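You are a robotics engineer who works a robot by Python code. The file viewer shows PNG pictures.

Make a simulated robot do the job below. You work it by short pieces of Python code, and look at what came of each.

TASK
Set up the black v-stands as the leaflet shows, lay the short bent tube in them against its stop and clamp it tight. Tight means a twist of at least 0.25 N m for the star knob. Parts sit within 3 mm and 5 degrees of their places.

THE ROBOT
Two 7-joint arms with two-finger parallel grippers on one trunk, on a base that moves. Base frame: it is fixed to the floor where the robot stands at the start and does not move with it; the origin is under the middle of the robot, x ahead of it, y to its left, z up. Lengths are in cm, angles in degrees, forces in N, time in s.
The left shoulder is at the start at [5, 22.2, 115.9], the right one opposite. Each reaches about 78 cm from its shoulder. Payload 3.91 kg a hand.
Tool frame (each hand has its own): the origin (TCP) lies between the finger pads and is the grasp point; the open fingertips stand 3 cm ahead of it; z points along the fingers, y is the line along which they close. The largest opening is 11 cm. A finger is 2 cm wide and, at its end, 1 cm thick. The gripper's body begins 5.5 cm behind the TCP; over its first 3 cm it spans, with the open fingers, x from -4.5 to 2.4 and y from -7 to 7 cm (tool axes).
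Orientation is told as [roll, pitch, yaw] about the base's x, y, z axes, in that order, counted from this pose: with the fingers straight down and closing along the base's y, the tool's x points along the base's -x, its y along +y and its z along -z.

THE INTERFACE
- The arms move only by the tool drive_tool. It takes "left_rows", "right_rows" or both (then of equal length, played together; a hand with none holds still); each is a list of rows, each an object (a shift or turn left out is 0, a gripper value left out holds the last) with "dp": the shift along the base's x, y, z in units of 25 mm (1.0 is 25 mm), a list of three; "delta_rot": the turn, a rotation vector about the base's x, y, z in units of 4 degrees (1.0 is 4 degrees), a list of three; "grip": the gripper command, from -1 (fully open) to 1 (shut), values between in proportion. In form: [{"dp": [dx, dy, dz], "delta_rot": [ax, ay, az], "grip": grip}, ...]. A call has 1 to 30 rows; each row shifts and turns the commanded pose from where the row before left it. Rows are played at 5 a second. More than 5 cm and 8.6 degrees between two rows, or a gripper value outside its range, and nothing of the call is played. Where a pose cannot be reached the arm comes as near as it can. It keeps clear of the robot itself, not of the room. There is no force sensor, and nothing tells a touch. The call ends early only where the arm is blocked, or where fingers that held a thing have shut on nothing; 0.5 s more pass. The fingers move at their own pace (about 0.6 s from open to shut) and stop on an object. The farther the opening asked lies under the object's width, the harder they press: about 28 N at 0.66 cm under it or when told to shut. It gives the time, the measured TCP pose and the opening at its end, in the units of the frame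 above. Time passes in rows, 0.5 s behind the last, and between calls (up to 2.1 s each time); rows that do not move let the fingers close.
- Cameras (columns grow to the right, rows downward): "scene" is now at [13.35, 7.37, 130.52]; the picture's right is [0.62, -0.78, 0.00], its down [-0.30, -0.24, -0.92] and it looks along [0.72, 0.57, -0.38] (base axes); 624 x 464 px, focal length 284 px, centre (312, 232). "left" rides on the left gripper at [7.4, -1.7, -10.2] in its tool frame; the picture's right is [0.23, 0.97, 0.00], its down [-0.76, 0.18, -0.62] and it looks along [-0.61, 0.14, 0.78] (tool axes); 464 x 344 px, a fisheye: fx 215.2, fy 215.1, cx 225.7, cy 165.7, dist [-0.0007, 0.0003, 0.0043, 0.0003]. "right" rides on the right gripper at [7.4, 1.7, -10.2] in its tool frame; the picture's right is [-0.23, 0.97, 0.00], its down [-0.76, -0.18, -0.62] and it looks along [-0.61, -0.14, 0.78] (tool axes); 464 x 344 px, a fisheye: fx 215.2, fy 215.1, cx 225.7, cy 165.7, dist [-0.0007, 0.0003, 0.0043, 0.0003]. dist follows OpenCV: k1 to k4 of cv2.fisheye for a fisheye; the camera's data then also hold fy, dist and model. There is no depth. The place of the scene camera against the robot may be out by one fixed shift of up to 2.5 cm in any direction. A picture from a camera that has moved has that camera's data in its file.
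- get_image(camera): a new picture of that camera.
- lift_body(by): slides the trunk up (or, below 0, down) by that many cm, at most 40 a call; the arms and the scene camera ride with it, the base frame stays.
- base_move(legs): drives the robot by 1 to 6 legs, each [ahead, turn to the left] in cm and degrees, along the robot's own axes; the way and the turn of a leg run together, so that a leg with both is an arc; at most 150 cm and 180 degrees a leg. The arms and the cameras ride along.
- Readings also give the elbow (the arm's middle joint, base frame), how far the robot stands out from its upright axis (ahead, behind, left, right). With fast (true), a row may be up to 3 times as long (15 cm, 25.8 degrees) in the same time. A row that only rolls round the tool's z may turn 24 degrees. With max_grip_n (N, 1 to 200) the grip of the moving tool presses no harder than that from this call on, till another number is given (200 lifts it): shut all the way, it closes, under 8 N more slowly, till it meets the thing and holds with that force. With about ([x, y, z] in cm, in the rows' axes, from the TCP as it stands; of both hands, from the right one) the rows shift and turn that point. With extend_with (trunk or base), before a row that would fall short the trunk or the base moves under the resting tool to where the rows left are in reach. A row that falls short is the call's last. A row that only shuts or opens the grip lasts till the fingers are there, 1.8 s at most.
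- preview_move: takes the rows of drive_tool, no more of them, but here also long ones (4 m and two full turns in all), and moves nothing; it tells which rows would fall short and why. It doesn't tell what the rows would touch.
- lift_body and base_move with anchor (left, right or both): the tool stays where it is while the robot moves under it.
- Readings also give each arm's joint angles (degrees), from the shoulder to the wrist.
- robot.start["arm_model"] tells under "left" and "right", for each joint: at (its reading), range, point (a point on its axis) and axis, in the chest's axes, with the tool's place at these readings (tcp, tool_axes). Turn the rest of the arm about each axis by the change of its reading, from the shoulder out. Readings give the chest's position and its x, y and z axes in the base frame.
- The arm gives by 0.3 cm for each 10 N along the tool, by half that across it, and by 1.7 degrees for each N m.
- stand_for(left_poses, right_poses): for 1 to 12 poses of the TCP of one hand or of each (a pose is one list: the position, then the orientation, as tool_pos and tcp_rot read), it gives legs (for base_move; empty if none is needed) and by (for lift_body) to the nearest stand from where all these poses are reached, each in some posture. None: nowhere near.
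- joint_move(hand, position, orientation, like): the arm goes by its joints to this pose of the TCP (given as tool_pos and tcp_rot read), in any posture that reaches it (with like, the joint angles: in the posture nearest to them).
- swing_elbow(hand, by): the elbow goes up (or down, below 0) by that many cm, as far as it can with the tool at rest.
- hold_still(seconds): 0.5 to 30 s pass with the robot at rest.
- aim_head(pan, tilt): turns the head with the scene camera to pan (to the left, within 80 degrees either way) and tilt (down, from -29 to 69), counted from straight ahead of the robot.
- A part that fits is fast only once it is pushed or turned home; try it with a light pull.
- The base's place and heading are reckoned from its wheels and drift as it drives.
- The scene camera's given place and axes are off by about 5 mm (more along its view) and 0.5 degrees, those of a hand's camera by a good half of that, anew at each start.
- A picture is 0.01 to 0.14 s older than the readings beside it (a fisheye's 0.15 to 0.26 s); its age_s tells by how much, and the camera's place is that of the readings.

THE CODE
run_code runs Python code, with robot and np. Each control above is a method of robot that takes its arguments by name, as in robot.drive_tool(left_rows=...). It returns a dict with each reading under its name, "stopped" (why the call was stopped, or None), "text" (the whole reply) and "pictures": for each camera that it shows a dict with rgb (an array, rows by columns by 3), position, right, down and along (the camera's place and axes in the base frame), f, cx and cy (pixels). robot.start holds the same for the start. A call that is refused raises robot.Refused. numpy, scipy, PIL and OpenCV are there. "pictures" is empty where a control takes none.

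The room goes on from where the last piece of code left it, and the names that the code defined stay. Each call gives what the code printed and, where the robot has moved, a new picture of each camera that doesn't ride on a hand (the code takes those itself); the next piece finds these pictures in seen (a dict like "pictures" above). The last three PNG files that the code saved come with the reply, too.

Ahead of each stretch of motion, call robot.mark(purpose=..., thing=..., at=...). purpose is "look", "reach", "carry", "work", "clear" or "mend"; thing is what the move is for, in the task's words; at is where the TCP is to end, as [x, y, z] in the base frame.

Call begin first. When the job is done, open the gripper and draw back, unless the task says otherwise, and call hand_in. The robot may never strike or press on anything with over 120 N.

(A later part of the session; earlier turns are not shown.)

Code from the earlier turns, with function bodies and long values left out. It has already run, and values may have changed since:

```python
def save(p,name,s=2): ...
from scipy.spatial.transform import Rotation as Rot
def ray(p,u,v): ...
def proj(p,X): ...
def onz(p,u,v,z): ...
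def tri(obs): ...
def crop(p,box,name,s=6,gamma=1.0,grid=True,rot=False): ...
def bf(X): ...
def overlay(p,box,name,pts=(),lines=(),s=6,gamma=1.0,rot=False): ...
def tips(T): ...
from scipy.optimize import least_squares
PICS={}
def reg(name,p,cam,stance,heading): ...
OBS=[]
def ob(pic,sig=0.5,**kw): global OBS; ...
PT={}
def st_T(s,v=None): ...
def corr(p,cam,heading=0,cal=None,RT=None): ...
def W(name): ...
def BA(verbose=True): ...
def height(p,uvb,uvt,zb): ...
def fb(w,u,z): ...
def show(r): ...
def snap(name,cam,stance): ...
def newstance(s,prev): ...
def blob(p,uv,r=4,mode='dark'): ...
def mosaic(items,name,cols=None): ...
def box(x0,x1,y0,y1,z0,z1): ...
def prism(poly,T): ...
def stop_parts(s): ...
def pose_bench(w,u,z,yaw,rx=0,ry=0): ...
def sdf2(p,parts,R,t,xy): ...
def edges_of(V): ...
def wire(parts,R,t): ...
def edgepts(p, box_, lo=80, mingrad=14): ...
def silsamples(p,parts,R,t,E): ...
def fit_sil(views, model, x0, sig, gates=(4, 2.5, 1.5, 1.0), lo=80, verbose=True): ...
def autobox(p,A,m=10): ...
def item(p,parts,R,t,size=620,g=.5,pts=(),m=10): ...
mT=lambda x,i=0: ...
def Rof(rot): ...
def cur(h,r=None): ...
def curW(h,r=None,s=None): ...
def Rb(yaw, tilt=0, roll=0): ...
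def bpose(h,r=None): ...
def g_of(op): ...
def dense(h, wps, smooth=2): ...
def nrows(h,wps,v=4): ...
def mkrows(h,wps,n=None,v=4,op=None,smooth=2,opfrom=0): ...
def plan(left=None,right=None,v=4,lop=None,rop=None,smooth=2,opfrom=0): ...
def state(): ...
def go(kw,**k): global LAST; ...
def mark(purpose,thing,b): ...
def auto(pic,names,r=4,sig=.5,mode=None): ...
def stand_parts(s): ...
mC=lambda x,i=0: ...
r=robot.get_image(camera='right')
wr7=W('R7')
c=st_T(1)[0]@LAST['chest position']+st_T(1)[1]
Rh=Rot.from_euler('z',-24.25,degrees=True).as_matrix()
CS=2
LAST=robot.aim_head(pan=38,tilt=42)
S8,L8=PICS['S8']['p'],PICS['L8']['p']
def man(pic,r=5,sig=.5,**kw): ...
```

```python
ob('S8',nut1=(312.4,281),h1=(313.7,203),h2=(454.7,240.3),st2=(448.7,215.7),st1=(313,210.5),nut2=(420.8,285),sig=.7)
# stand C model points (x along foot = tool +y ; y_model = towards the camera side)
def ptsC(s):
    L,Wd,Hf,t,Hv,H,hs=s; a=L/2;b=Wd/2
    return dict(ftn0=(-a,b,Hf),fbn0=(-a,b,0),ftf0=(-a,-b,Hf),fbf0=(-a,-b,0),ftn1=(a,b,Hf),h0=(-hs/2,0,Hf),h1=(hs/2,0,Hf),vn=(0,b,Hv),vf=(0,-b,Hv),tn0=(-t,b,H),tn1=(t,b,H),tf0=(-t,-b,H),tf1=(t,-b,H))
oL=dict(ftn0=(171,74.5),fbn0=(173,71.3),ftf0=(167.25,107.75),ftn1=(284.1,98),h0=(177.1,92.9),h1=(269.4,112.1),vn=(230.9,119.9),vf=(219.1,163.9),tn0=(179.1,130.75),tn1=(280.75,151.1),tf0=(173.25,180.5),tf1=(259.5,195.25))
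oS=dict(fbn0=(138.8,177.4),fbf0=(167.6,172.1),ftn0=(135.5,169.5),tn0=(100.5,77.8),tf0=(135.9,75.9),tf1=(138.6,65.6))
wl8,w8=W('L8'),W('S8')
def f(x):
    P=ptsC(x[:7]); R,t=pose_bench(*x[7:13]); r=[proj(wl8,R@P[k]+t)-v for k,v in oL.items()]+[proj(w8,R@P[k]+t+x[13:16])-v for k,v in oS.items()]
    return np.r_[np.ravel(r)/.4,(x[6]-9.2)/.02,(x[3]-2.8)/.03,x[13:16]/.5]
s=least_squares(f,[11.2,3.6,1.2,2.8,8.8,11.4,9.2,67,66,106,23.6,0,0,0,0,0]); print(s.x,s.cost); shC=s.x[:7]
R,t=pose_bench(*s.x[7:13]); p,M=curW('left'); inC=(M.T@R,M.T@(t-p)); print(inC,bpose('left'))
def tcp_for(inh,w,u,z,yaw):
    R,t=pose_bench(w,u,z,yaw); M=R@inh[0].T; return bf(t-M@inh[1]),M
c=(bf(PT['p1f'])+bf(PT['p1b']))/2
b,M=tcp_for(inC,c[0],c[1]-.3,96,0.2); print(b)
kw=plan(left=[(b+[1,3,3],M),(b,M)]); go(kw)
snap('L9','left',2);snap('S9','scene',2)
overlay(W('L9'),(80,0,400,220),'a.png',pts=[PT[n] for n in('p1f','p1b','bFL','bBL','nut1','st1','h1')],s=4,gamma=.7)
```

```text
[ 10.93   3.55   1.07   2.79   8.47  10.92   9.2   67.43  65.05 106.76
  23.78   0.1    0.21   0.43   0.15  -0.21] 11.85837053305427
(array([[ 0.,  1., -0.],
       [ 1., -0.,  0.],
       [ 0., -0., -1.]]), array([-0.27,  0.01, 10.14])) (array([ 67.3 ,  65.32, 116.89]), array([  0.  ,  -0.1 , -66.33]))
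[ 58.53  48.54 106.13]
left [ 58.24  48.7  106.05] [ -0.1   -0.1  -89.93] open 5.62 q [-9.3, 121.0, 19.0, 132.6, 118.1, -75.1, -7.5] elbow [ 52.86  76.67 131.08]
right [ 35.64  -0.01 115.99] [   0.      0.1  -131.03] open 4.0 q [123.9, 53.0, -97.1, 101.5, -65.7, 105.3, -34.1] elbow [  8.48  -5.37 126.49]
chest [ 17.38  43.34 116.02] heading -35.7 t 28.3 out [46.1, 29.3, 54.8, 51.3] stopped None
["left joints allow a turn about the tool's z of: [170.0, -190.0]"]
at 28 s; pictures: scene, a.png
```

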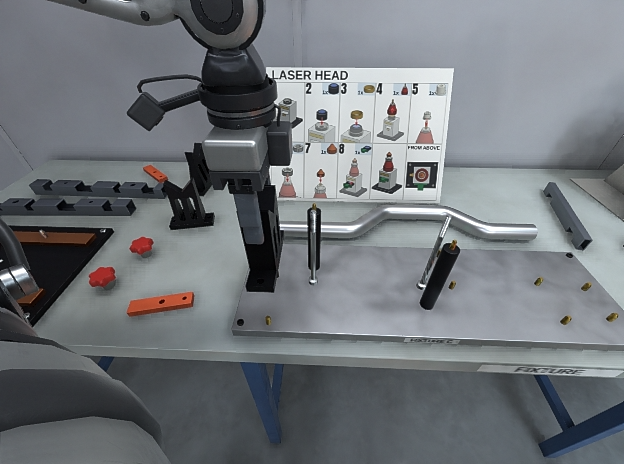

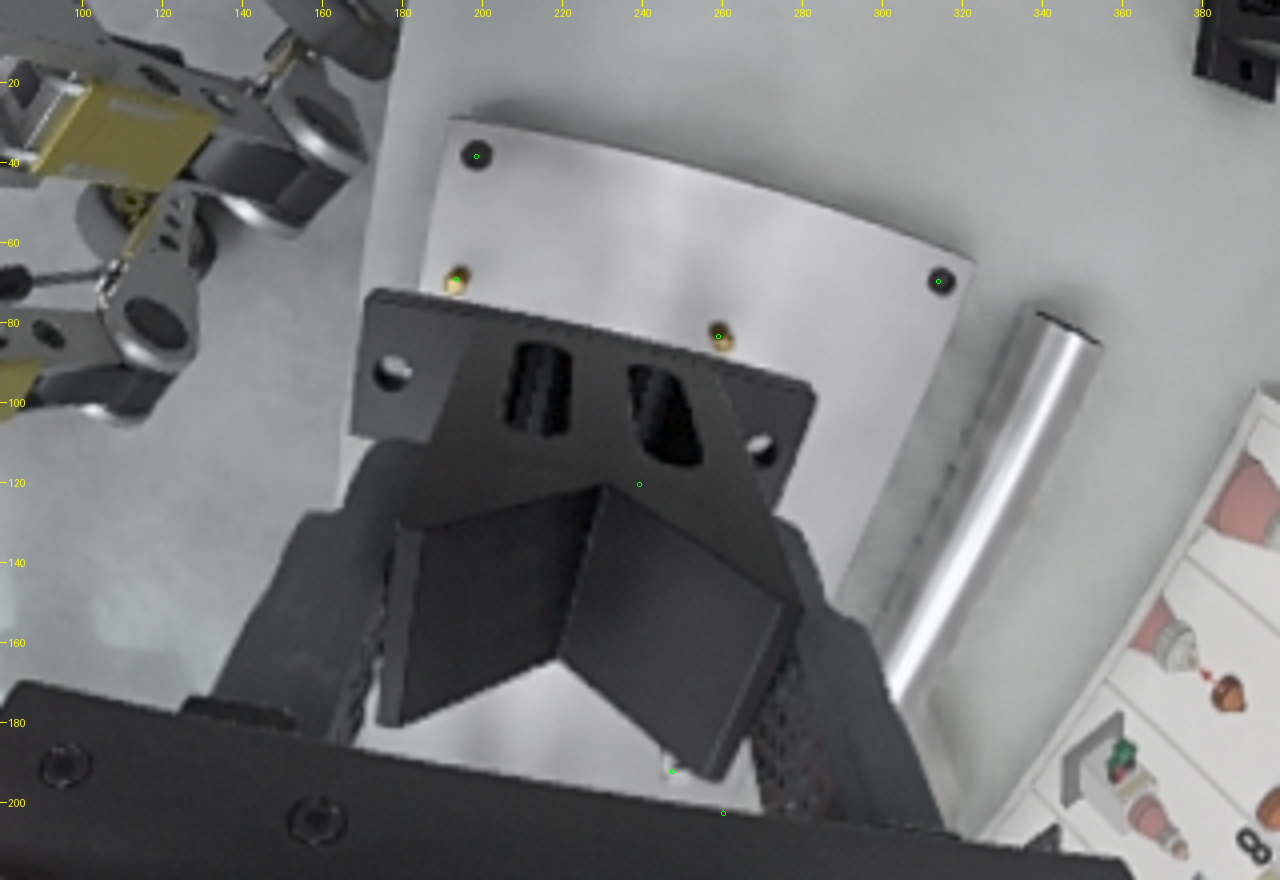

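```python
def blob(p,uv,r=4,mode='dark'):
    a=p['rgb'].astype(float); u,v=uv
    for it in range(5):
        x0,y0=int(round(u)),int(round(v)); R=r+2
        ys,xs=np.mgrid[max(y0-R,0):min(y0+R+1,a.shape[0]),max(x0-R,0):min(x0+R+1,a.shape[1])]
        c=a[ys,xs]; d=np.hypot(xs-u,ys-v); ring=(d>r)&(d<=R)
        if mode=='brass':
            bg=np.median(c[ring],0); w=np.maximum(bg[2]-c[...,2],1.3*((c[...,0]-c[...,2])-(bg[0]-bg[2])))
            w=np.clip(w,0,None)*(d<=r); m=w.max(); w=np.clip(w-.15*m,0,.3*m)
        else:
            g=c.mean(2)*(-1 if mode=='dark' else 1); w=np.clip(g-np.median(g[ring]),0,None)*(d<=r); m=w.max(); w=np.clip(w-.15*m,0,.55*m)
        u,v=(w*xs).sum()/w.sum(),(w*ys).sum()/w.sum()
    return np.round([u,v],2)
man('L9',r=6,bFL=(198.5,38),bBL=(314.7,69.5)); ob('L9',p1f=(193.7,69.6),p1b=(259.7,83.6),sig=.3)
BA()
def pnp(pic,obs,rs=.25):
    # camera pose against the plate; small prior on the rotation
    p=W(pic)
    def mk(x):
        q=dict(p); R=Rot.from_rotvec(np.radians(x[3:])).as_matrix()
        q.update(position=p['position']+x[:3],right=R@p['right'],down=R@p['down'],along=R@p['along']); return q
    s=least_squares(lambda x:np.r_[np.ravel([proj(mk(x),PT[k])-v for k,v in obs.items()])/.25,x[:3]/.4,x[3:]/rs],np.zeros(6))
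    print('pnp',pic,s.x,'res',s.fun[:-6]*.25); return mk(s.x)
def holes_world(p,h0,h1,sp):
    a,b=onz(p,*h0,80),onz(p,*h1,80); k=sp/np.linalg.norm(a-b); o=p['position']; return bf(o+(a-o)*k),bf(o+(b-o)*k)
def report(hs,pf,pb):
    a,b=bf(PT[pf]),bf(PT[pb]); e0,e1=a-hs[0],b-hs[1]; yaw=np.degrees(np.arctan2(*(b-a)[1::-1])-np.arctan2(*(hs[1]-hs[0])[1::-1]))
    print('holes',*hs,'need',e0[:2],e1[:2],'yaw',round(yaw,2)); return (e0+e1)[:2]/2,(yaw+180)%360-180
q=pnp('L9',{o[1]:o[2] for o in OBS if o[0]=='L9'})
sp1=np.linalg.norm(PT['p1f']-PT['p1b']); print(sp1)
hs=holes_world(q,oL['h0'],oL['h1'],sp1); e,yaw=report(hs,'p1f','p1b')
def rel(h,d,yaw=0,n=None,v=3,op=None,rv=None):
    n=n or max(1,int(np.ceil(max(np.linalg.norm(d)/v,abs(yaw)/8))))
    Rs=st_T(CS)[0]; dd=Rs.T@fb(*d); rr=np.array([0,0,yaw])+(0 if rv is None else Rs.T@fb(*rv))
    rows=[{'dp':list(map(float,dd/2.5/n)),'delta_rot':list(map(float,rr/4/n))} for _ in range(n)]
    if op is not None: rows[0]['grip']=g_of(op)
    return rows
go({'left_rows':rel('left',[e[0],e[1],88.8+shC[2]-hs[0][2]],yaw,n=4)})
snap('L10','left',2);snap('S10','scene',2)
def chk(pic,names,h0,h1,pf,pb):
    p=W(pic); o={}
    for n in names:
        rr=int(np.ceil(p['f']*.75/np.linalg.norm(PT[n]-p['position'])))+1
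        o[n]=blob(p,proj(p,PT[n]),rr,'brass' if n[0]=='p' else 'dark')
    q=pnp(pic,o); hs=holes_world(q,h0,h1,np.linalg.norm(PT[pf]-PT[pb])); return (*report(hs,pf,pb),hs,q)
e,yaw,hs,q=chk('L10',['bFL','bBL'],oL['h0'],oL['h1'],'p1f','p1b')
mosaic([(q,(140,30,370,200),4,.6,dict(pts=[PT[n]+[0,0,.7] for n in('p1f','p1b')]+[PT['bFL'],PT['bBL']])),(W('S10'),(230,260,310,345),8,.6,dict(pts=[PT['p1f']]))],'a.png')
```

```text
bFL [198.81  38.3 ]; bBL [315.02  69.97]; 
cost 34.232835620758465 {'scene': array([ 0.21, -0.57, -1.06,  0.32, -0.19, -0.14,  0.61, -0.3 , -2.11]), 'left': array([ 0.07,  0.2 ,  0.08, -0.16, -0.02, -0.04]), 'right': array([-0.13,  0.14, -0.1 ,  0.01,  0.35,  0.01])} {0: array([0., 0., 0.]), 1: array([-0.07,  0.12, -0.33]), 2: array([ 0.99, -0.14, -0.22])}
  res L1 bBR [-0.46 -0.9 ]
pnp L9 [ 0.   -0.02 -0.07 -0.   -0.01 -0.02] res [ 0.    0.06 -0.   -0.01 -0.01 -0.08  0.01  0.03]
9.205356039092544
holes [53.67 48.35 96.62] [62.87 48.39 96.62] need [0.33 0.13] [0.33 0.16] yaw 0.21
left [58.51 48.88 99.43] [  0.    -0.1  -89.92] open 5.62 q [-18.6, 120.0, 14.4, 135.2, 106.4, -65.5, -3.7] elbow [ 54.86  75.29 129.8 ]
right [ 35.64  -0.04 116.  ] [  -0.      0.1  -131.02] open 4.0 q [124.0, 53.0, -97.1, 101.5, -65.7, 105.3, -34.1] elbow [  8.48  -5.39 126.49]
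chest [ 17.37  43.31 116.02] heading -35.7 t 29.6 out [46.1, 29.3, 55.2, 51.3] stopped None
["left joints allow a turn about the tool's z of: [170.0, -190.0]"]
pnp L10 [ 0.08  0.12  0.07  0.02 -0.03 -0.05] res [ 0.   -0.02 -0.    0.02]
holes [54.08 48.57 90.39] [63.28 48.62 90.39] need [-0.08 -0.1 ] [-0.08 -0.08] yaw 0.13
at 30 s; pictures: scene, a.png
```

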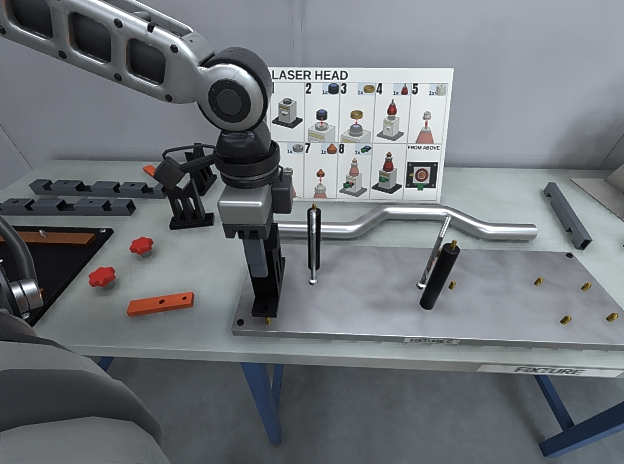

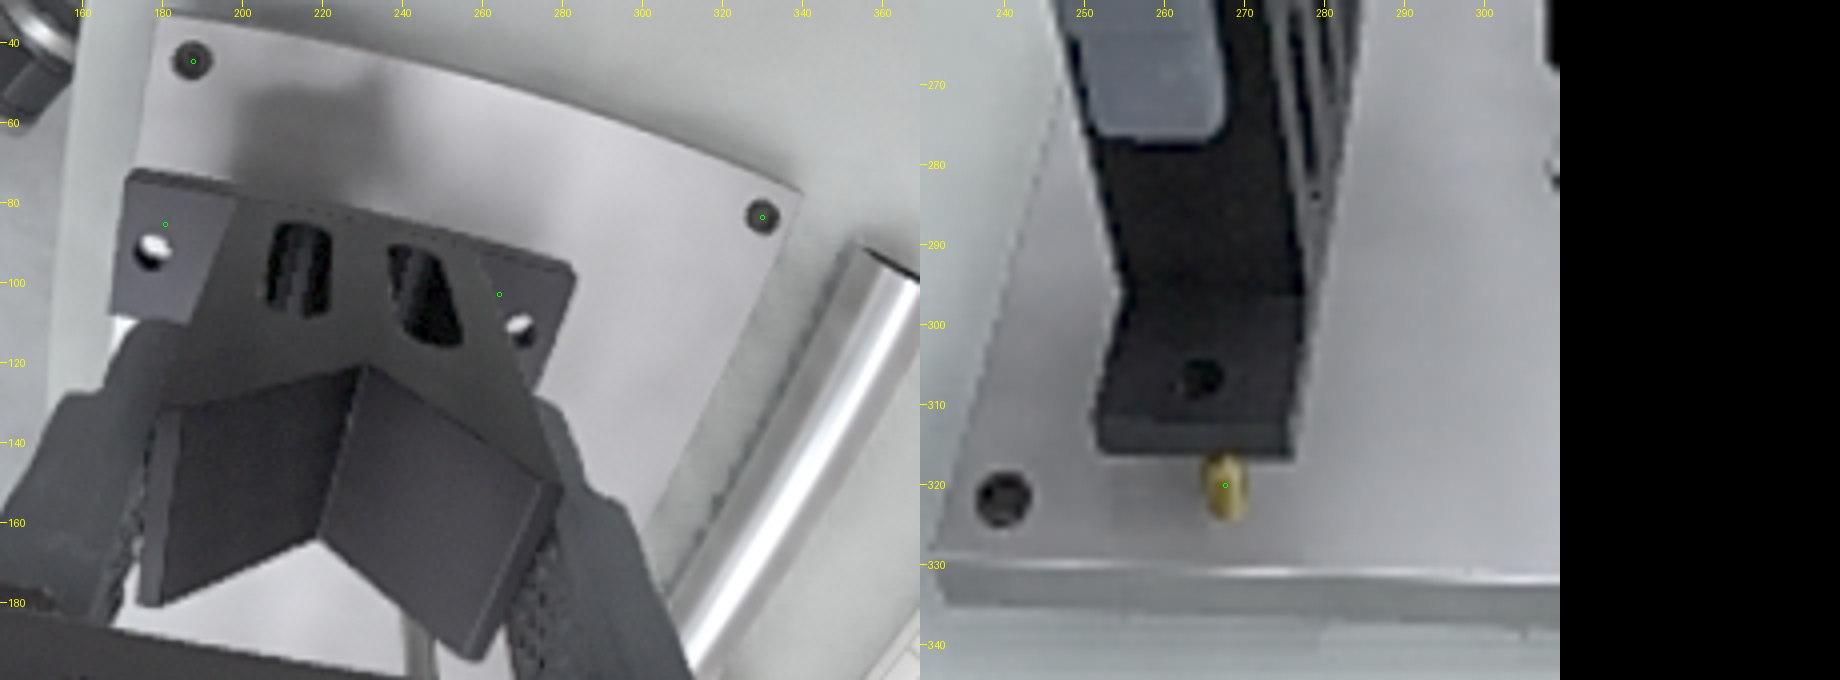

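```python
def scn(pic,names):
    p=W(pic); o={}
    for n in names:
        rr=int(np.ceil(p['f']*.9/np.linalg.norm(PT[n]-p['position'])))+1
        o[n]=blob(p,proj(p,PT[n]),rr,'brass' if n[0]=='p' else 'dark')
    return pnp(pic,o)
q=scn('S10',['bFL','bBR','p3f','p3b','p4b','p2f'])
hh=bf(onz(q,264.7,306.7,90.39)); print(hh,bf(PT['p1f']))
mark('carry','black v-stand (long foot)',[58.45,48.8,96.6])
go({'left_rows':rel('left',[-.08,-.09,-.6],.1)+rel('left',[0,0,-2.0],n=4)})
snap('L11','left',2);snap('S11','scene',2)
e,yaw,hs,q=chk('L11',['bFL','bBL'],oL['h0'],oL['h1'],'p1f','p1b')
mosaic([(q,(140,30,370,200),4,.6,dict(pts=[PT[n]+[0,0,.7] for n in('p1f','p1b')]+[PT['bFL'],PT['bBL']])),(W('S11'),(230,260,310,345),8,.6,dict(pts=[PT['p1f']]))],'a.png')
```

```text
pnp S10 [-0.09  0.03 -0.09  0.   -0.12  0.  ] res [ 0.04 -0.03 -0.05 -0.24  0.01  0.16 -0.05  0.01  0.04  0.06 -0.    0.01]
[54.17 48.62 90.39] [54.   48.47 87.17]
left [58.59 48.79 96.85] [ -0.6    0.1  -89.72] open 5.62 q [-25.4, 121.4, 14.5, 134.6, 102.5, -60.9, -1.9] elbow [ 55.87  74.11 129.31]
right [ 35.6   -0.03 116.  ] [  -0.      0.1  -131.02] open 4.0 q [124.0, 53.0, -97.1, 101.5, -65.7, 105.3, -34.1] elbow [  8.48  -5.39 126.49]
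chest [ 17.33  43.32 116.02] heading -35.7 t 31.0 out [46.1, 29.3, 54.8, 51.3] stopped None
["left joints allow a turn about the tool's z of: [170.0, -180.0]"]
pnp L11 [ 0.11  0.1   0.34  0.01 -0.05 -0.08] res [-0.01 -0.03  0.01  0.04]
holes [53.97 48.37 87.93] [63.18 48.48 87.93] need [0.02 0.11] [0.02 0.06] yaw -0.26
at 31 s; pictures: scene, a.png
```

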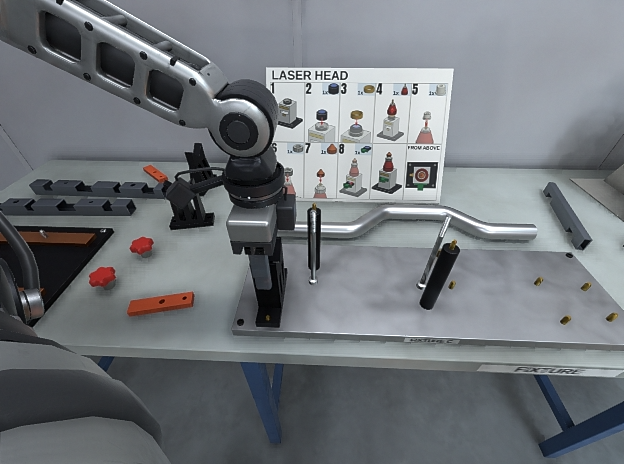

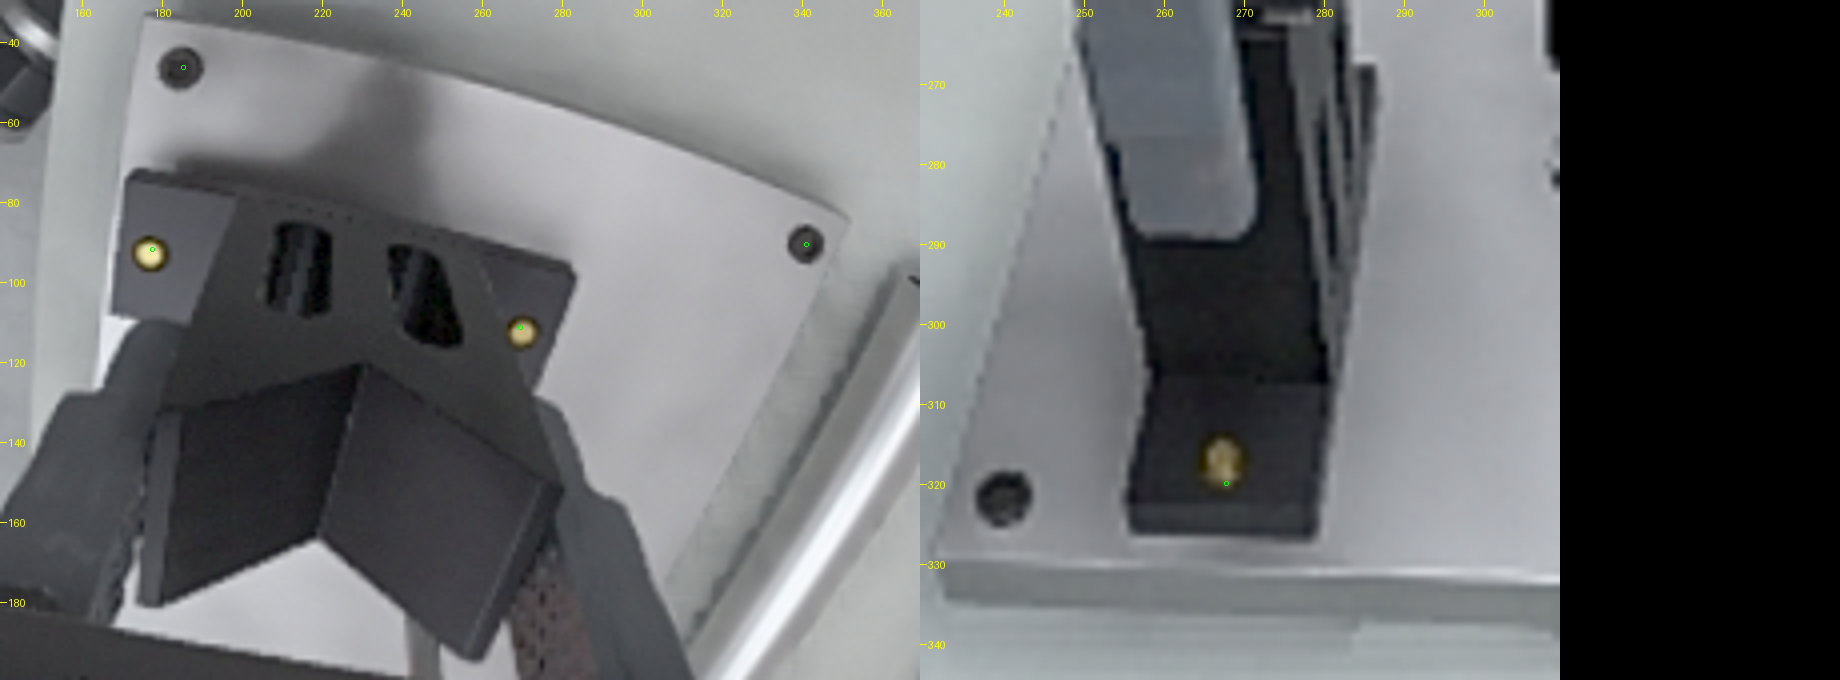

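```python
mark('work','black v-stand (long foot)',[58.5,48.8,96.5])
go({'left_rows':rel('left',[0,0.05,-.9],n=3)+[{}]})
snap('L12','left',2);snap('S12','scene',2)
e,yaw,hs,q=chk('L12',['bFL','bBL'],oL['h0'],oL['h1'],'p1f','p1b')
mosaic([(q,(140,30,370,200),4,.6,dict(pts=[PT[n]+[0,0,.7] for n in('p1f','p1b')]+[PT['bFL'],PT['bBL']])),(W('S12'),(230,260,310,345),8,.6,dict(pts=[PT['p1f']]))],'a.png')
```

```text
left [58.47 48.66 96.79] [  0.1    0.   -89.72] open 5.62 q [-25.6, 121.6, 14.5, 134.9, 101.6, -60.5, -1.1] elbow [ 55.86  74.   129.64]
right [ 35.7   -0.12 116.16] [   0.1     0.1  -131.02] open 4.0 q [123.9, 53.1, -97.1, 101.6, -65.7, 105.3, -34.1] elbow [  8.48  -5.39 126.49]
chest [ 17.28  43.46 115.96] heading -35.7 t 31.8 out [46.0, 29.3, 54.7, 51.4] stopped None
["left joints allow a turn about the tool's z of: [170.0, -180.0]"]
pnp L12 [ 0.13  0.05  0.1   0.01 -0.02  0.06] res [-0.    0.02  0.02 -0.02]
holes [53.96 48.38 87.59] [63.17 48.47 87.59] need [0.03 0.1 ] [0.03 0.08] yaw -0.1
at 32 s; pictures: scene, a.png
```

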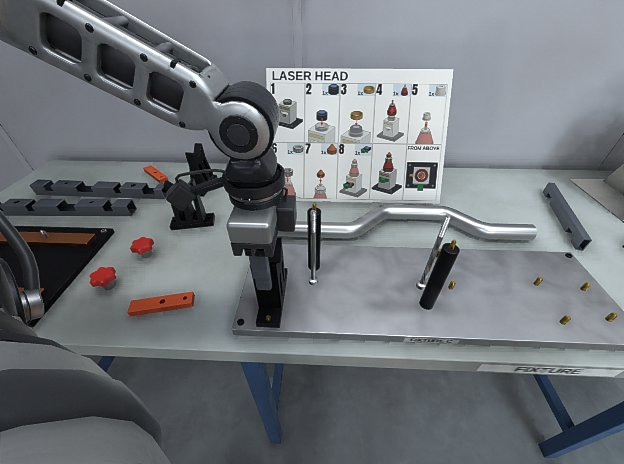

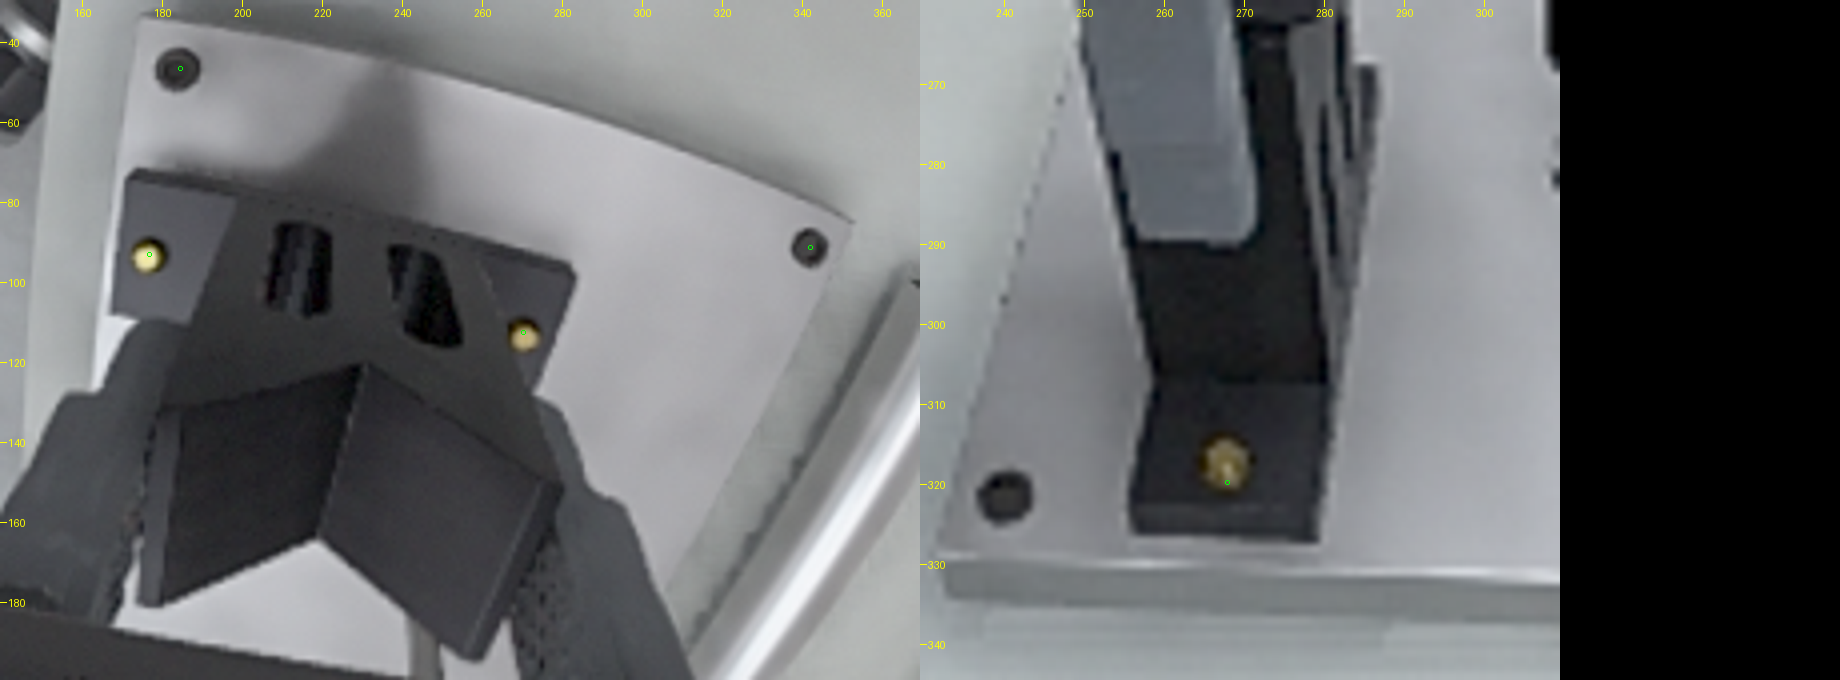

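```python
go({'left_rows':rel('left',[0,0,1.05],n=2)+[{}]})
snap('L13','left',2);snap('S13','scene',2)
e,yaw,hs,q=chk('L13',['bFL','bBL'],oL['h0'],oL['h1'],'p1f','p1b')
mosaic([(q,(140,30,370,200),4,.6),(W('S13'),(230,260,310,345),8,.6)],'a.png')
mosaic([(W('S8'),(150,135,230,235),8,.45),(W('L8'),(265,45,380,155),7,.45)],'b.png')
```

```text
left [58.54 48.82 96.99] [ -0.5   -0.2  -89.72] open 5.62 q [-24.2, 120.9, 14.2, 134.9, 102.6, -61.3, -2.2] elbow [ 55.72  74.27 129.19]
right [ 35.64  -0.04 116.2 ] [  -0.      0.1  -131.02] open 4.0 q [124.0, 53.0, -97.1, 101.5, -65.7, 105.4, -34.1] elbow [  8.48  -5.39 126.49]
chest [ 17.3   43.35 116.02] heading -35.7 t 32.6 out [46.1, 29.3, 54.9, 51.3] stopped None
["left joints allow a turn about the tool's z of: [170.0, -180.0]"]
pnp L13 [ 0.05 -0.04 -0.17 -0.01  0.02  0.12] res [ 0.    0.04  0.01 -0.05]
holes [53.95 48.4  87.72] [63.15 48.51 87.72] need [0.05 0.07] [0.05 0.04] yaw -0.18
at 33 s; pictures: scene, a.png, b.png
```

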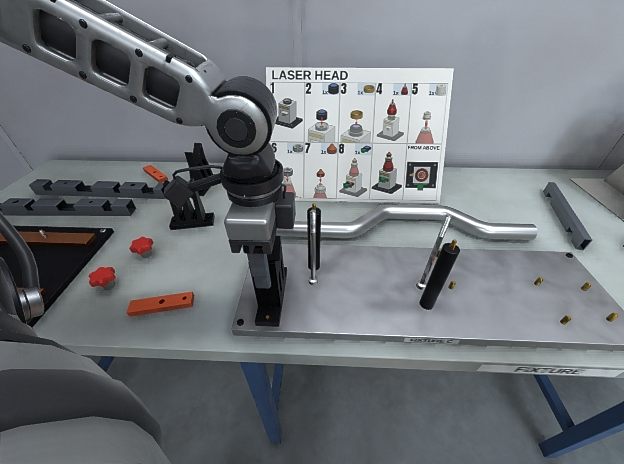

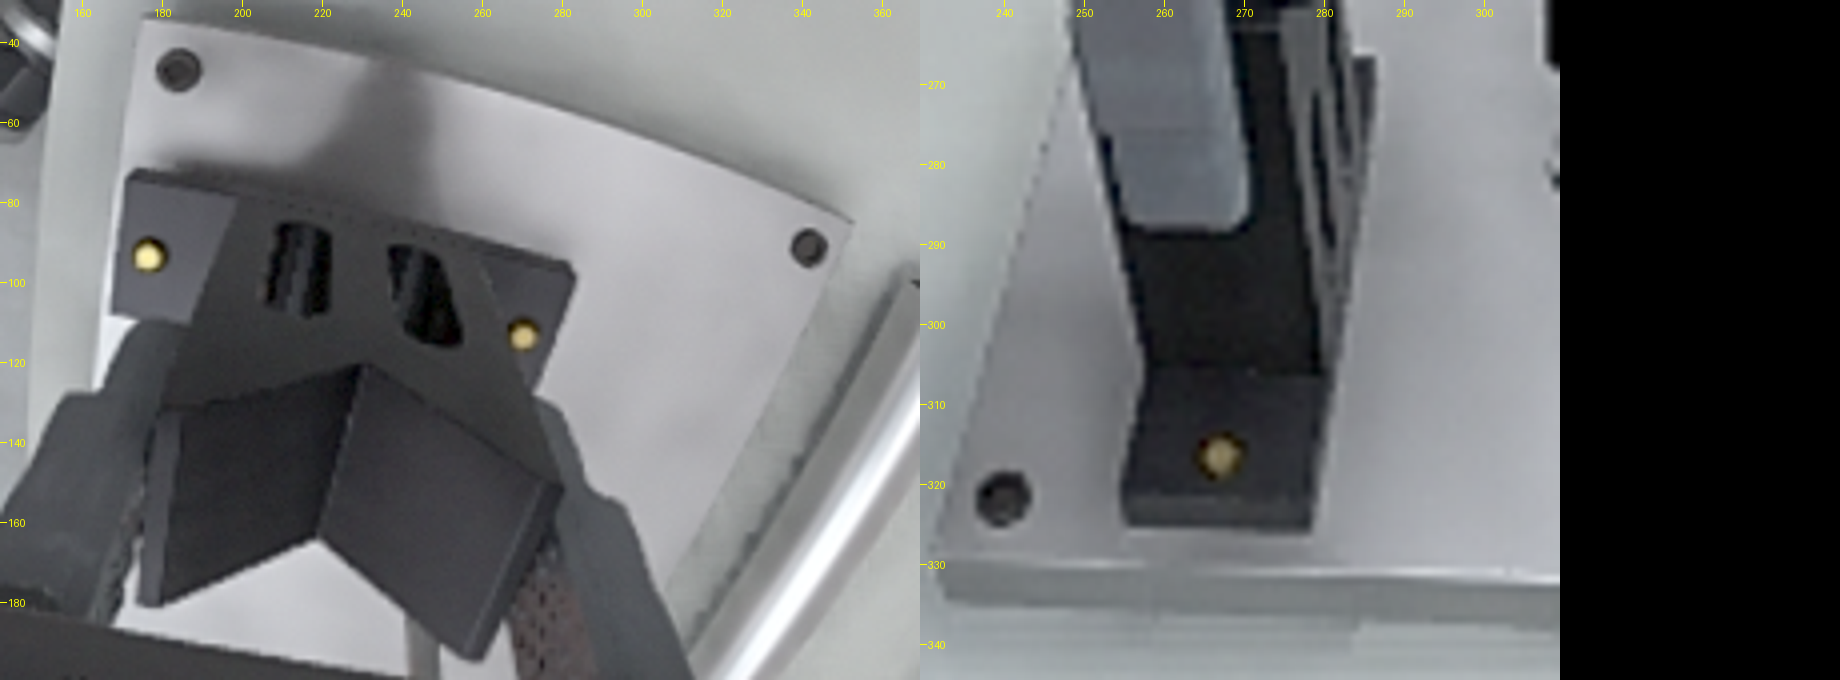

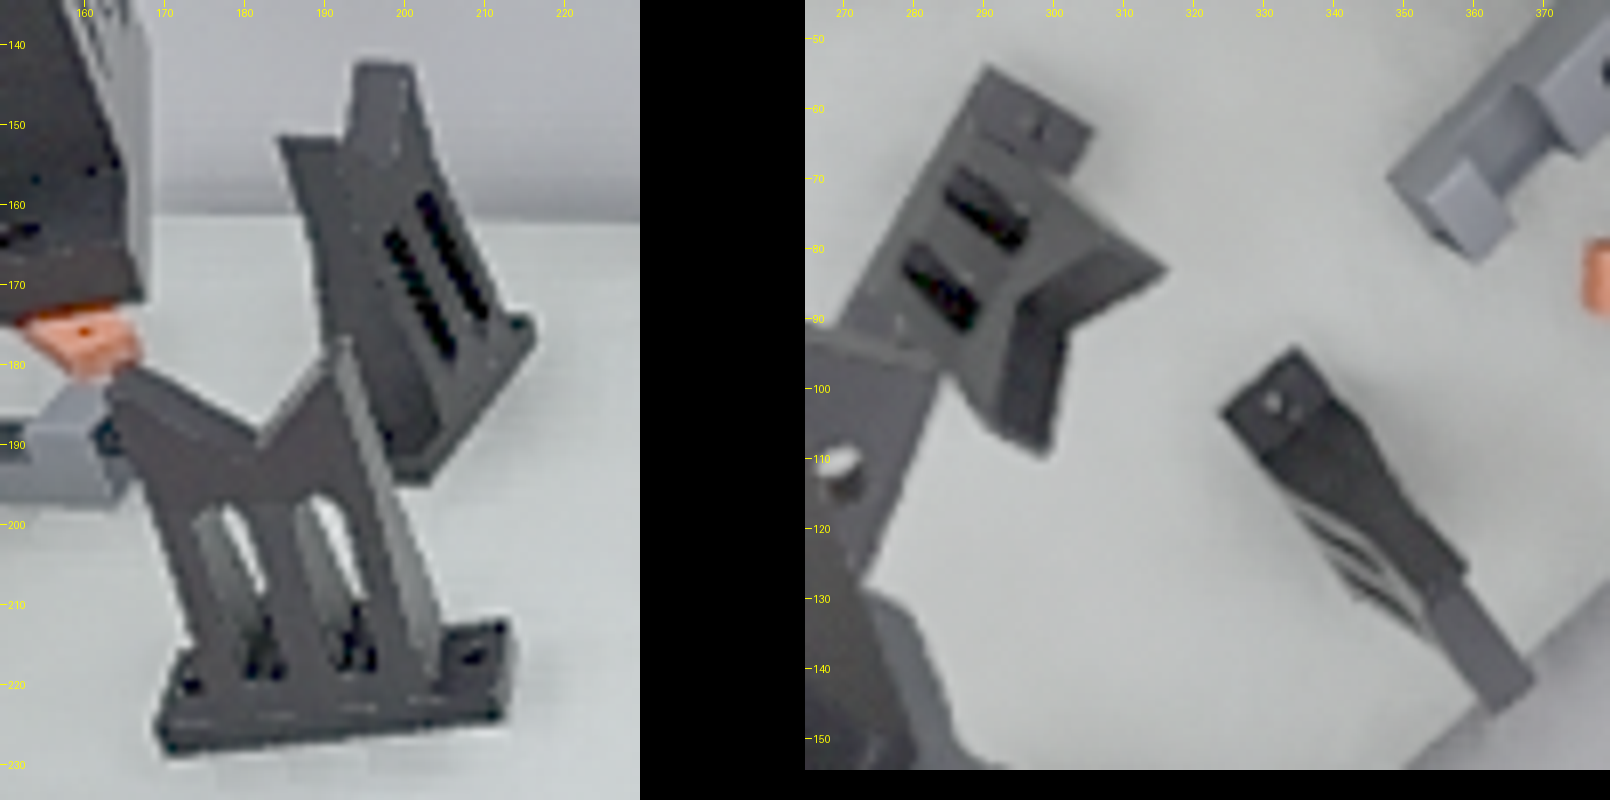

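```python
def thin_parts(s):
    P=[box(-s['L']/2,s['L']/2,-s['W']/2,s['W']/2,0,s['Hf']),box(-s['t'],s['t'],-s['T']/2,s['T']/2,.1,s['Hv'])]
    P.append(np.array([[x,y*k,z] for x in(-s['t'],s['t']) for k in(-.5,.5) for y,z in((s['W'],s['Hf']),(s['T'],s['Hg']))]))
    for g in(-1,1): P.append(prism([(0,1),(0,s['Hv']),(g*(s['t']-.3),s['H']),(g*s['t'],s['H']),(g*s['t'],1)],s['T']))
    return P
KA=['L','W','Hf','t','Hv','H','T','Hg']
mA=lambda x,i=0:(thin_parts(dict(zip(KA,x[4:]))),*pose_bench(*x[:4]))
shA=[9.2,3,1.05,2.8,8.45,10.9,1.8,6]
w8,wl8,w0=W('S8'),W('L8'),W('S0')
xA=fit_sil([(w8,lambda x,y:(y>196)|((x>168)&(x<189))),(wl8,lambda x,y:(y<90)|(x>287)),(w0,lambda x,y:y>238)],mA,[78.8,69.2,84.85,103]+shA,[1,1,.1,5]+[.2]*7+[2],gates=(6,4,2.5,1.5,1))
xB=fit_sil([(w8,lambda x,y:(y<176)|(x>201)),(wl8,),(w0,)],mA,[94.2,71.8,84.85,-4]+shA,[1,1,.1,5]+[.2]*7+[2],gates=(6,4,2.5,1.5,1))
mosaic([item(p,*mA(x),size=420) for x in(xA,xB) for p in(w8,wl8,w0)],'a.png',3)
mark('work','black v-stand (long foot)',[58.5,48.8,96.5])
go({'left_rows':rel('left',[0,0,-.75],n=2)+[{}]})
mark('clear','black v-stand (long foot)',[58.5,49,106])
go({'left_rows':[{'grip':g_of(8)}]+rel('left',[0,0,6],n=2)})
mark('reach','black v-stand',[*xA[:2],94.9])
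kw=plan(left=[([60,52,106],Rb(-72)),([xA[0]-2,xA[1]-2,105],Rb(xA[3]-100)),([*xA[:2],101.3],Rb(xA[3]-90))]); kw['left_rows'].append({})
print(robot.preview_move(**kw)['text']); go(kw)
snap('L14','left',2);snap('S14','scene',2)
mosaic([item(W('L14'),*mA(xA),size=700,m=40),(W('S14'),(230,220,320,345),6,.6)],'b.png')
```

```text
n [138, 143, 67] rms [0.16, 0.19, 0.19]
 x  [ 79.33  69.92  84.64 102.26   9.18   3.68   0.89   2.75   8.37  10.77
   1.76   7.47] 
 sd [0.02 0.01 0.02 0.17 0.03 0.04 0.04 0.01 0.05 0.05 0.05 0.58]
n [104, 139, 94] rms [0.17, 0.29, 0.23]
 x  [95.02 72.64 84.35 -5.14  9.33  3.6   0.94  2.78  8.45 10.86  1.72  7.96] 
 sd [0.03 0.01 0.03 0.21 0.08 0.03 0.07 0.02 0.11 0.04 0.03 0.19]
left [58.6  48.8  96.78] [  0.     0.   -89.82] open 5.62 q [-25.6, 121.6, 14.5, 135.0, 101.6, -60.4, -1.0] elbow [ 55.95  73.82 129.7 ]
right [ 35.55   0.02 116.02] [   0.1     0.1  -131.02] open 4.0 q [123.9, 53.1, -97.1, 101.6, -65.7, 105.3, -34.1] elbow [  8.48  -5.39 126.49]
chest [ 17.27  43.5  116.07] heading -35.7 t 33.4 out [46.0, 29.3, 54.7, 51.4] stopped None
["left joints allow a turn about the tool's z of: [170.0, -180.0]"]
left [ 59.04  48.66 102.23] [  0.1    0.   -89.82] open 7.98 q [-15.6, 120.6, 16.8, 133.0, 111.6, -69.6, -6.2] elbow [ 54.07  75.62 130.53]
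right [ 35.57  -0.03 116.  ] [   0.1     0.1  -131.02] open 4.0 q [123.9, 53.0, -97.1, 101.5, -65.7, 105.3, -34.1] elbow [  8.48  -5.39 126.49]
chest [ 17.31  43.44 116.05] heading -35.7 t 35.3 out [46.1, 29.3, 54.9, 51.4] stopped None
["left joints allow a turn about the tool's z of: [170.0, -190.0]"]
every row is in reach
left [ 78.87  69.91 101.35] [ 0.1   0.   12.68] open 7.98 q [-0.9, 110.2, -14.2, 84.1, 112.0, -77.9, 37.7] elbow [ 52.24  80.01 125.9 ]
right [ 35.57  -0.03 116.01] [   0.1     0.1  -131.02] open 4.0 q [124.1, 53.0, -97.0, 101.4, -65.6, 105.5, -34.1] elbow [  8.31  -5.18 126.81]
chest [ 17.37  43.49 115.88] heading -35.7 t 38.7 out [46.1, 29.3, 62.9, 51.3] stopped None
["left joints allow a turn about the tool's z of: [210.0, -160.0]"]
at 39 s; pictures: scene, a.png, b.png
```

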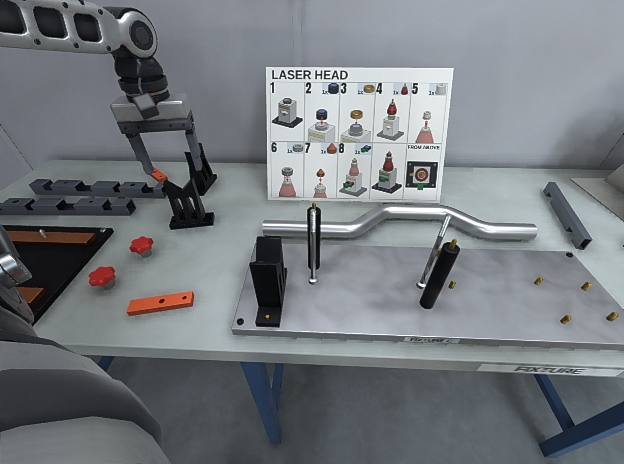

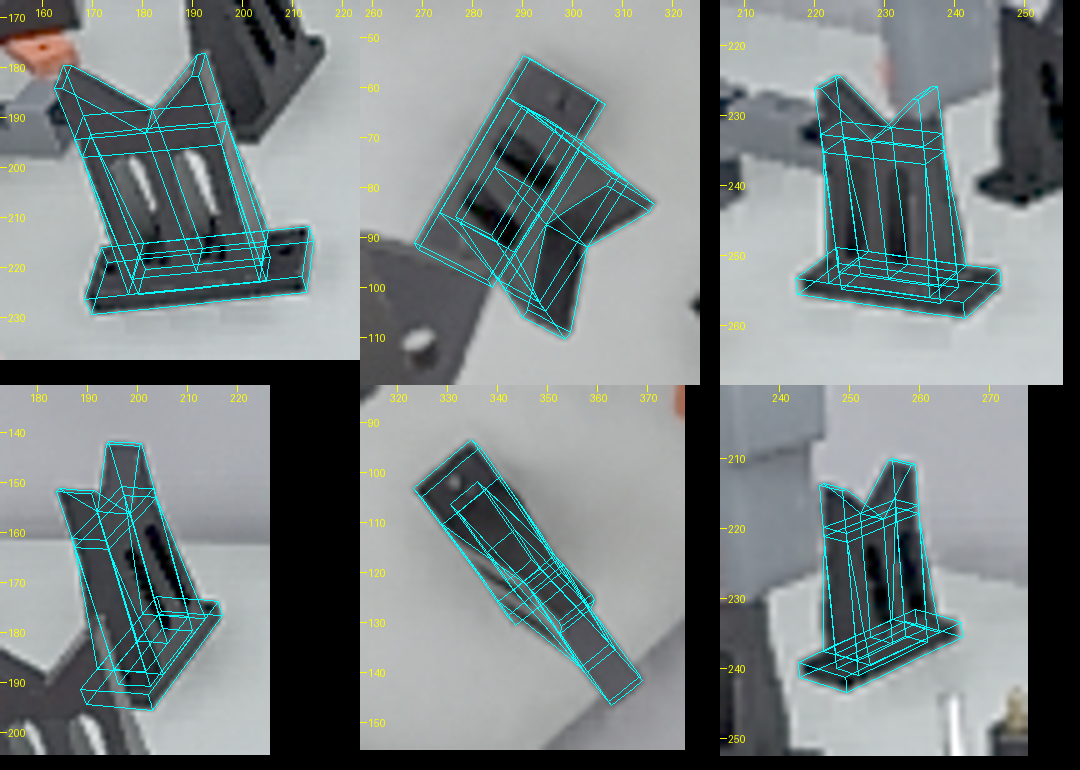

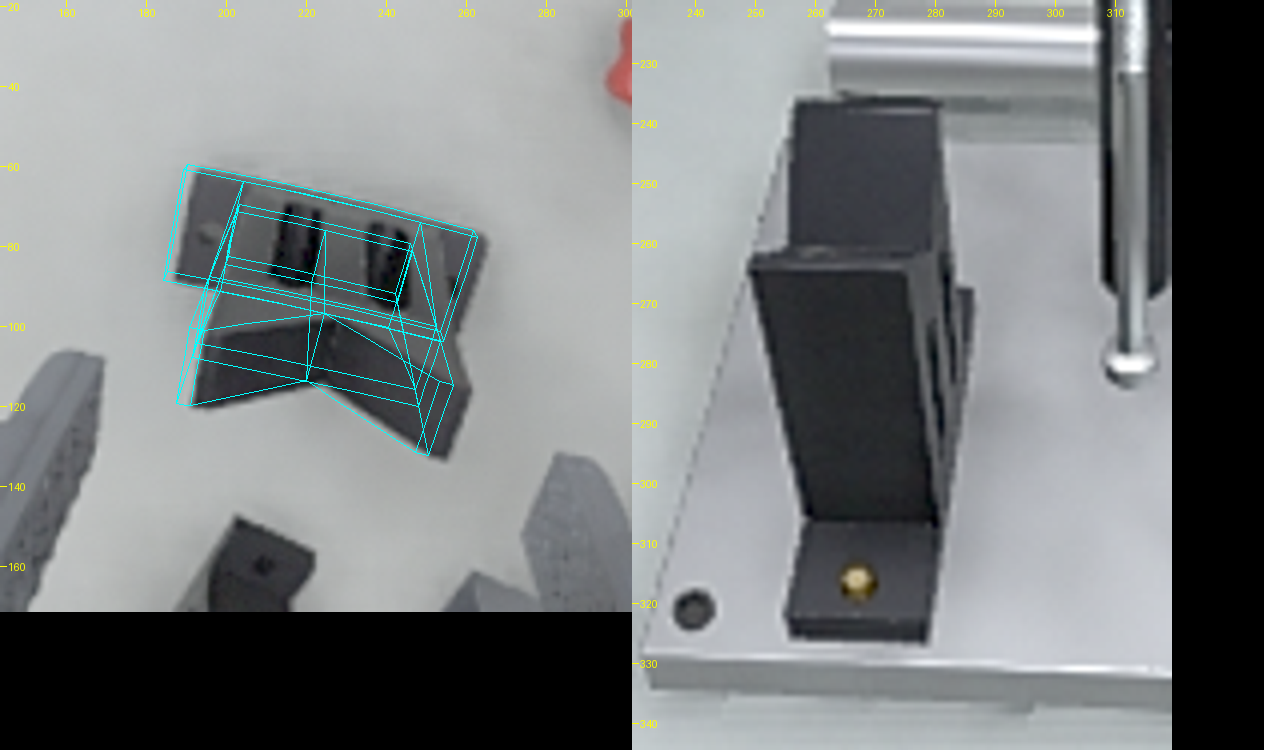

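```python
shA=[9.2,3.6,1.0,2.8,8.4,10.85,1.78,7.8]
xA=fit_sil([(W('L14'),)],mA,np.r_[xA[:2],84.8,xA[3],shA],[1,1,.3,5]+[.05]*7+[1],gates=(6,4,2.5,1.5,1))
kw=plan(left=[([*xA[:2],94.9],Rb(xA[3]-90))],v=2.2); kw['left_rows'].append({'grip':1}); go(kw)
snap('L15','left',2); zgA=bpose('left')[0][2]
assert 5.2<LAST['left_opening']<5.9
c2=(bf(PT['p2f'])+bf(PT['p2b']))/2
mark('carry','black v-stand',[c2[0],c2[1],96.6])
kw=plan(left=[([xA[0]-.5,xA[1]-1,103],None),([75.5,52,114.5],Rb(-35)),([72,24,114.5],Rb(-85)),([c2[0]+1,c2[1],111],Rb(-90)),([c2[0],c2[1]-.2,106],Rb(-90))],smooth=3); kw['left_rows'].append({})
print(robot.preview_move(**kw)['text']); go(kw)
snap('L16','left',2);snap('S16','scene',2)
overlay(W('L16'),(140,30,320,200),'a.png',pts=[PT[n] for n in('p2f','p2b','nut2','st2','h2')],s=7,gamma=.5)
overlay(W('S16'),(380,180,540,320),'b.png',pts=[PT[n] for n in('p2f','p2b','nut2','st2','h2')],s=7,gamma=.5)
```

```text
n [269] rms [0.14]
 x  [ 79.21  70.27  84.73 102.26   9.19   3.6    1.03   2.79   8.41  10.85
   1.78   7.8 ] 
 sd [0.03 0.01 0.08 0.09 0.04 0.03 0.05 0.01 0.03 0.04 0.02 1.  ]
left [79.34 70.39 94.94] [ 0.1   0.   12.28] open 5.62 q [-8.5, 104.6, -12.8, 82.9, 107.8, -71.1, 37.2] elbow [ 53.63  80.27 122.58]
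right [ 35.64  -0.19 116.09] [   0.1     0.1  -131.02] open 4.0 q [124.0, 53.0, -97.0, 101.4, -65.6, 105.4, -34.1] elbow [  8.31  -5.18 126.81]
chest [ 17.27  43.43 115.9 ] heading -35.7 t 40.8 out [46.1, 29.3, 63.6, 51.4] stopped None
["left joints allow a turn about the tool's z of: [210.0, -160.0]"]
every row is in reach
left [ 65.84  18.15 106.04] [ -0.2   -0.1  -89.92] open 5.62 q [101.0, 15.2, -90.5, 63.6, 98.6, -96.6, -5.4] elbow [ 61.03  46.84 121.57]
right [ 35.6   -0.14 116.02] [  -0.      0.1  -131.02] open 4.0 q [123.2, 53.0, -96.0, 101.4, -66.0, 105.9, -33.9] elbow [  8.51  -5.59 126.37]
chest [ 17.42  43.49 115.91] heading -35.7 t 47.4 out [60.1, 29.3, 34.3, 51.3] stopped None
["left joints allow a turn about the tool's z of: [160.0, -180.0]"]
at 47 s; pictures: scene, a.png, b.png
```

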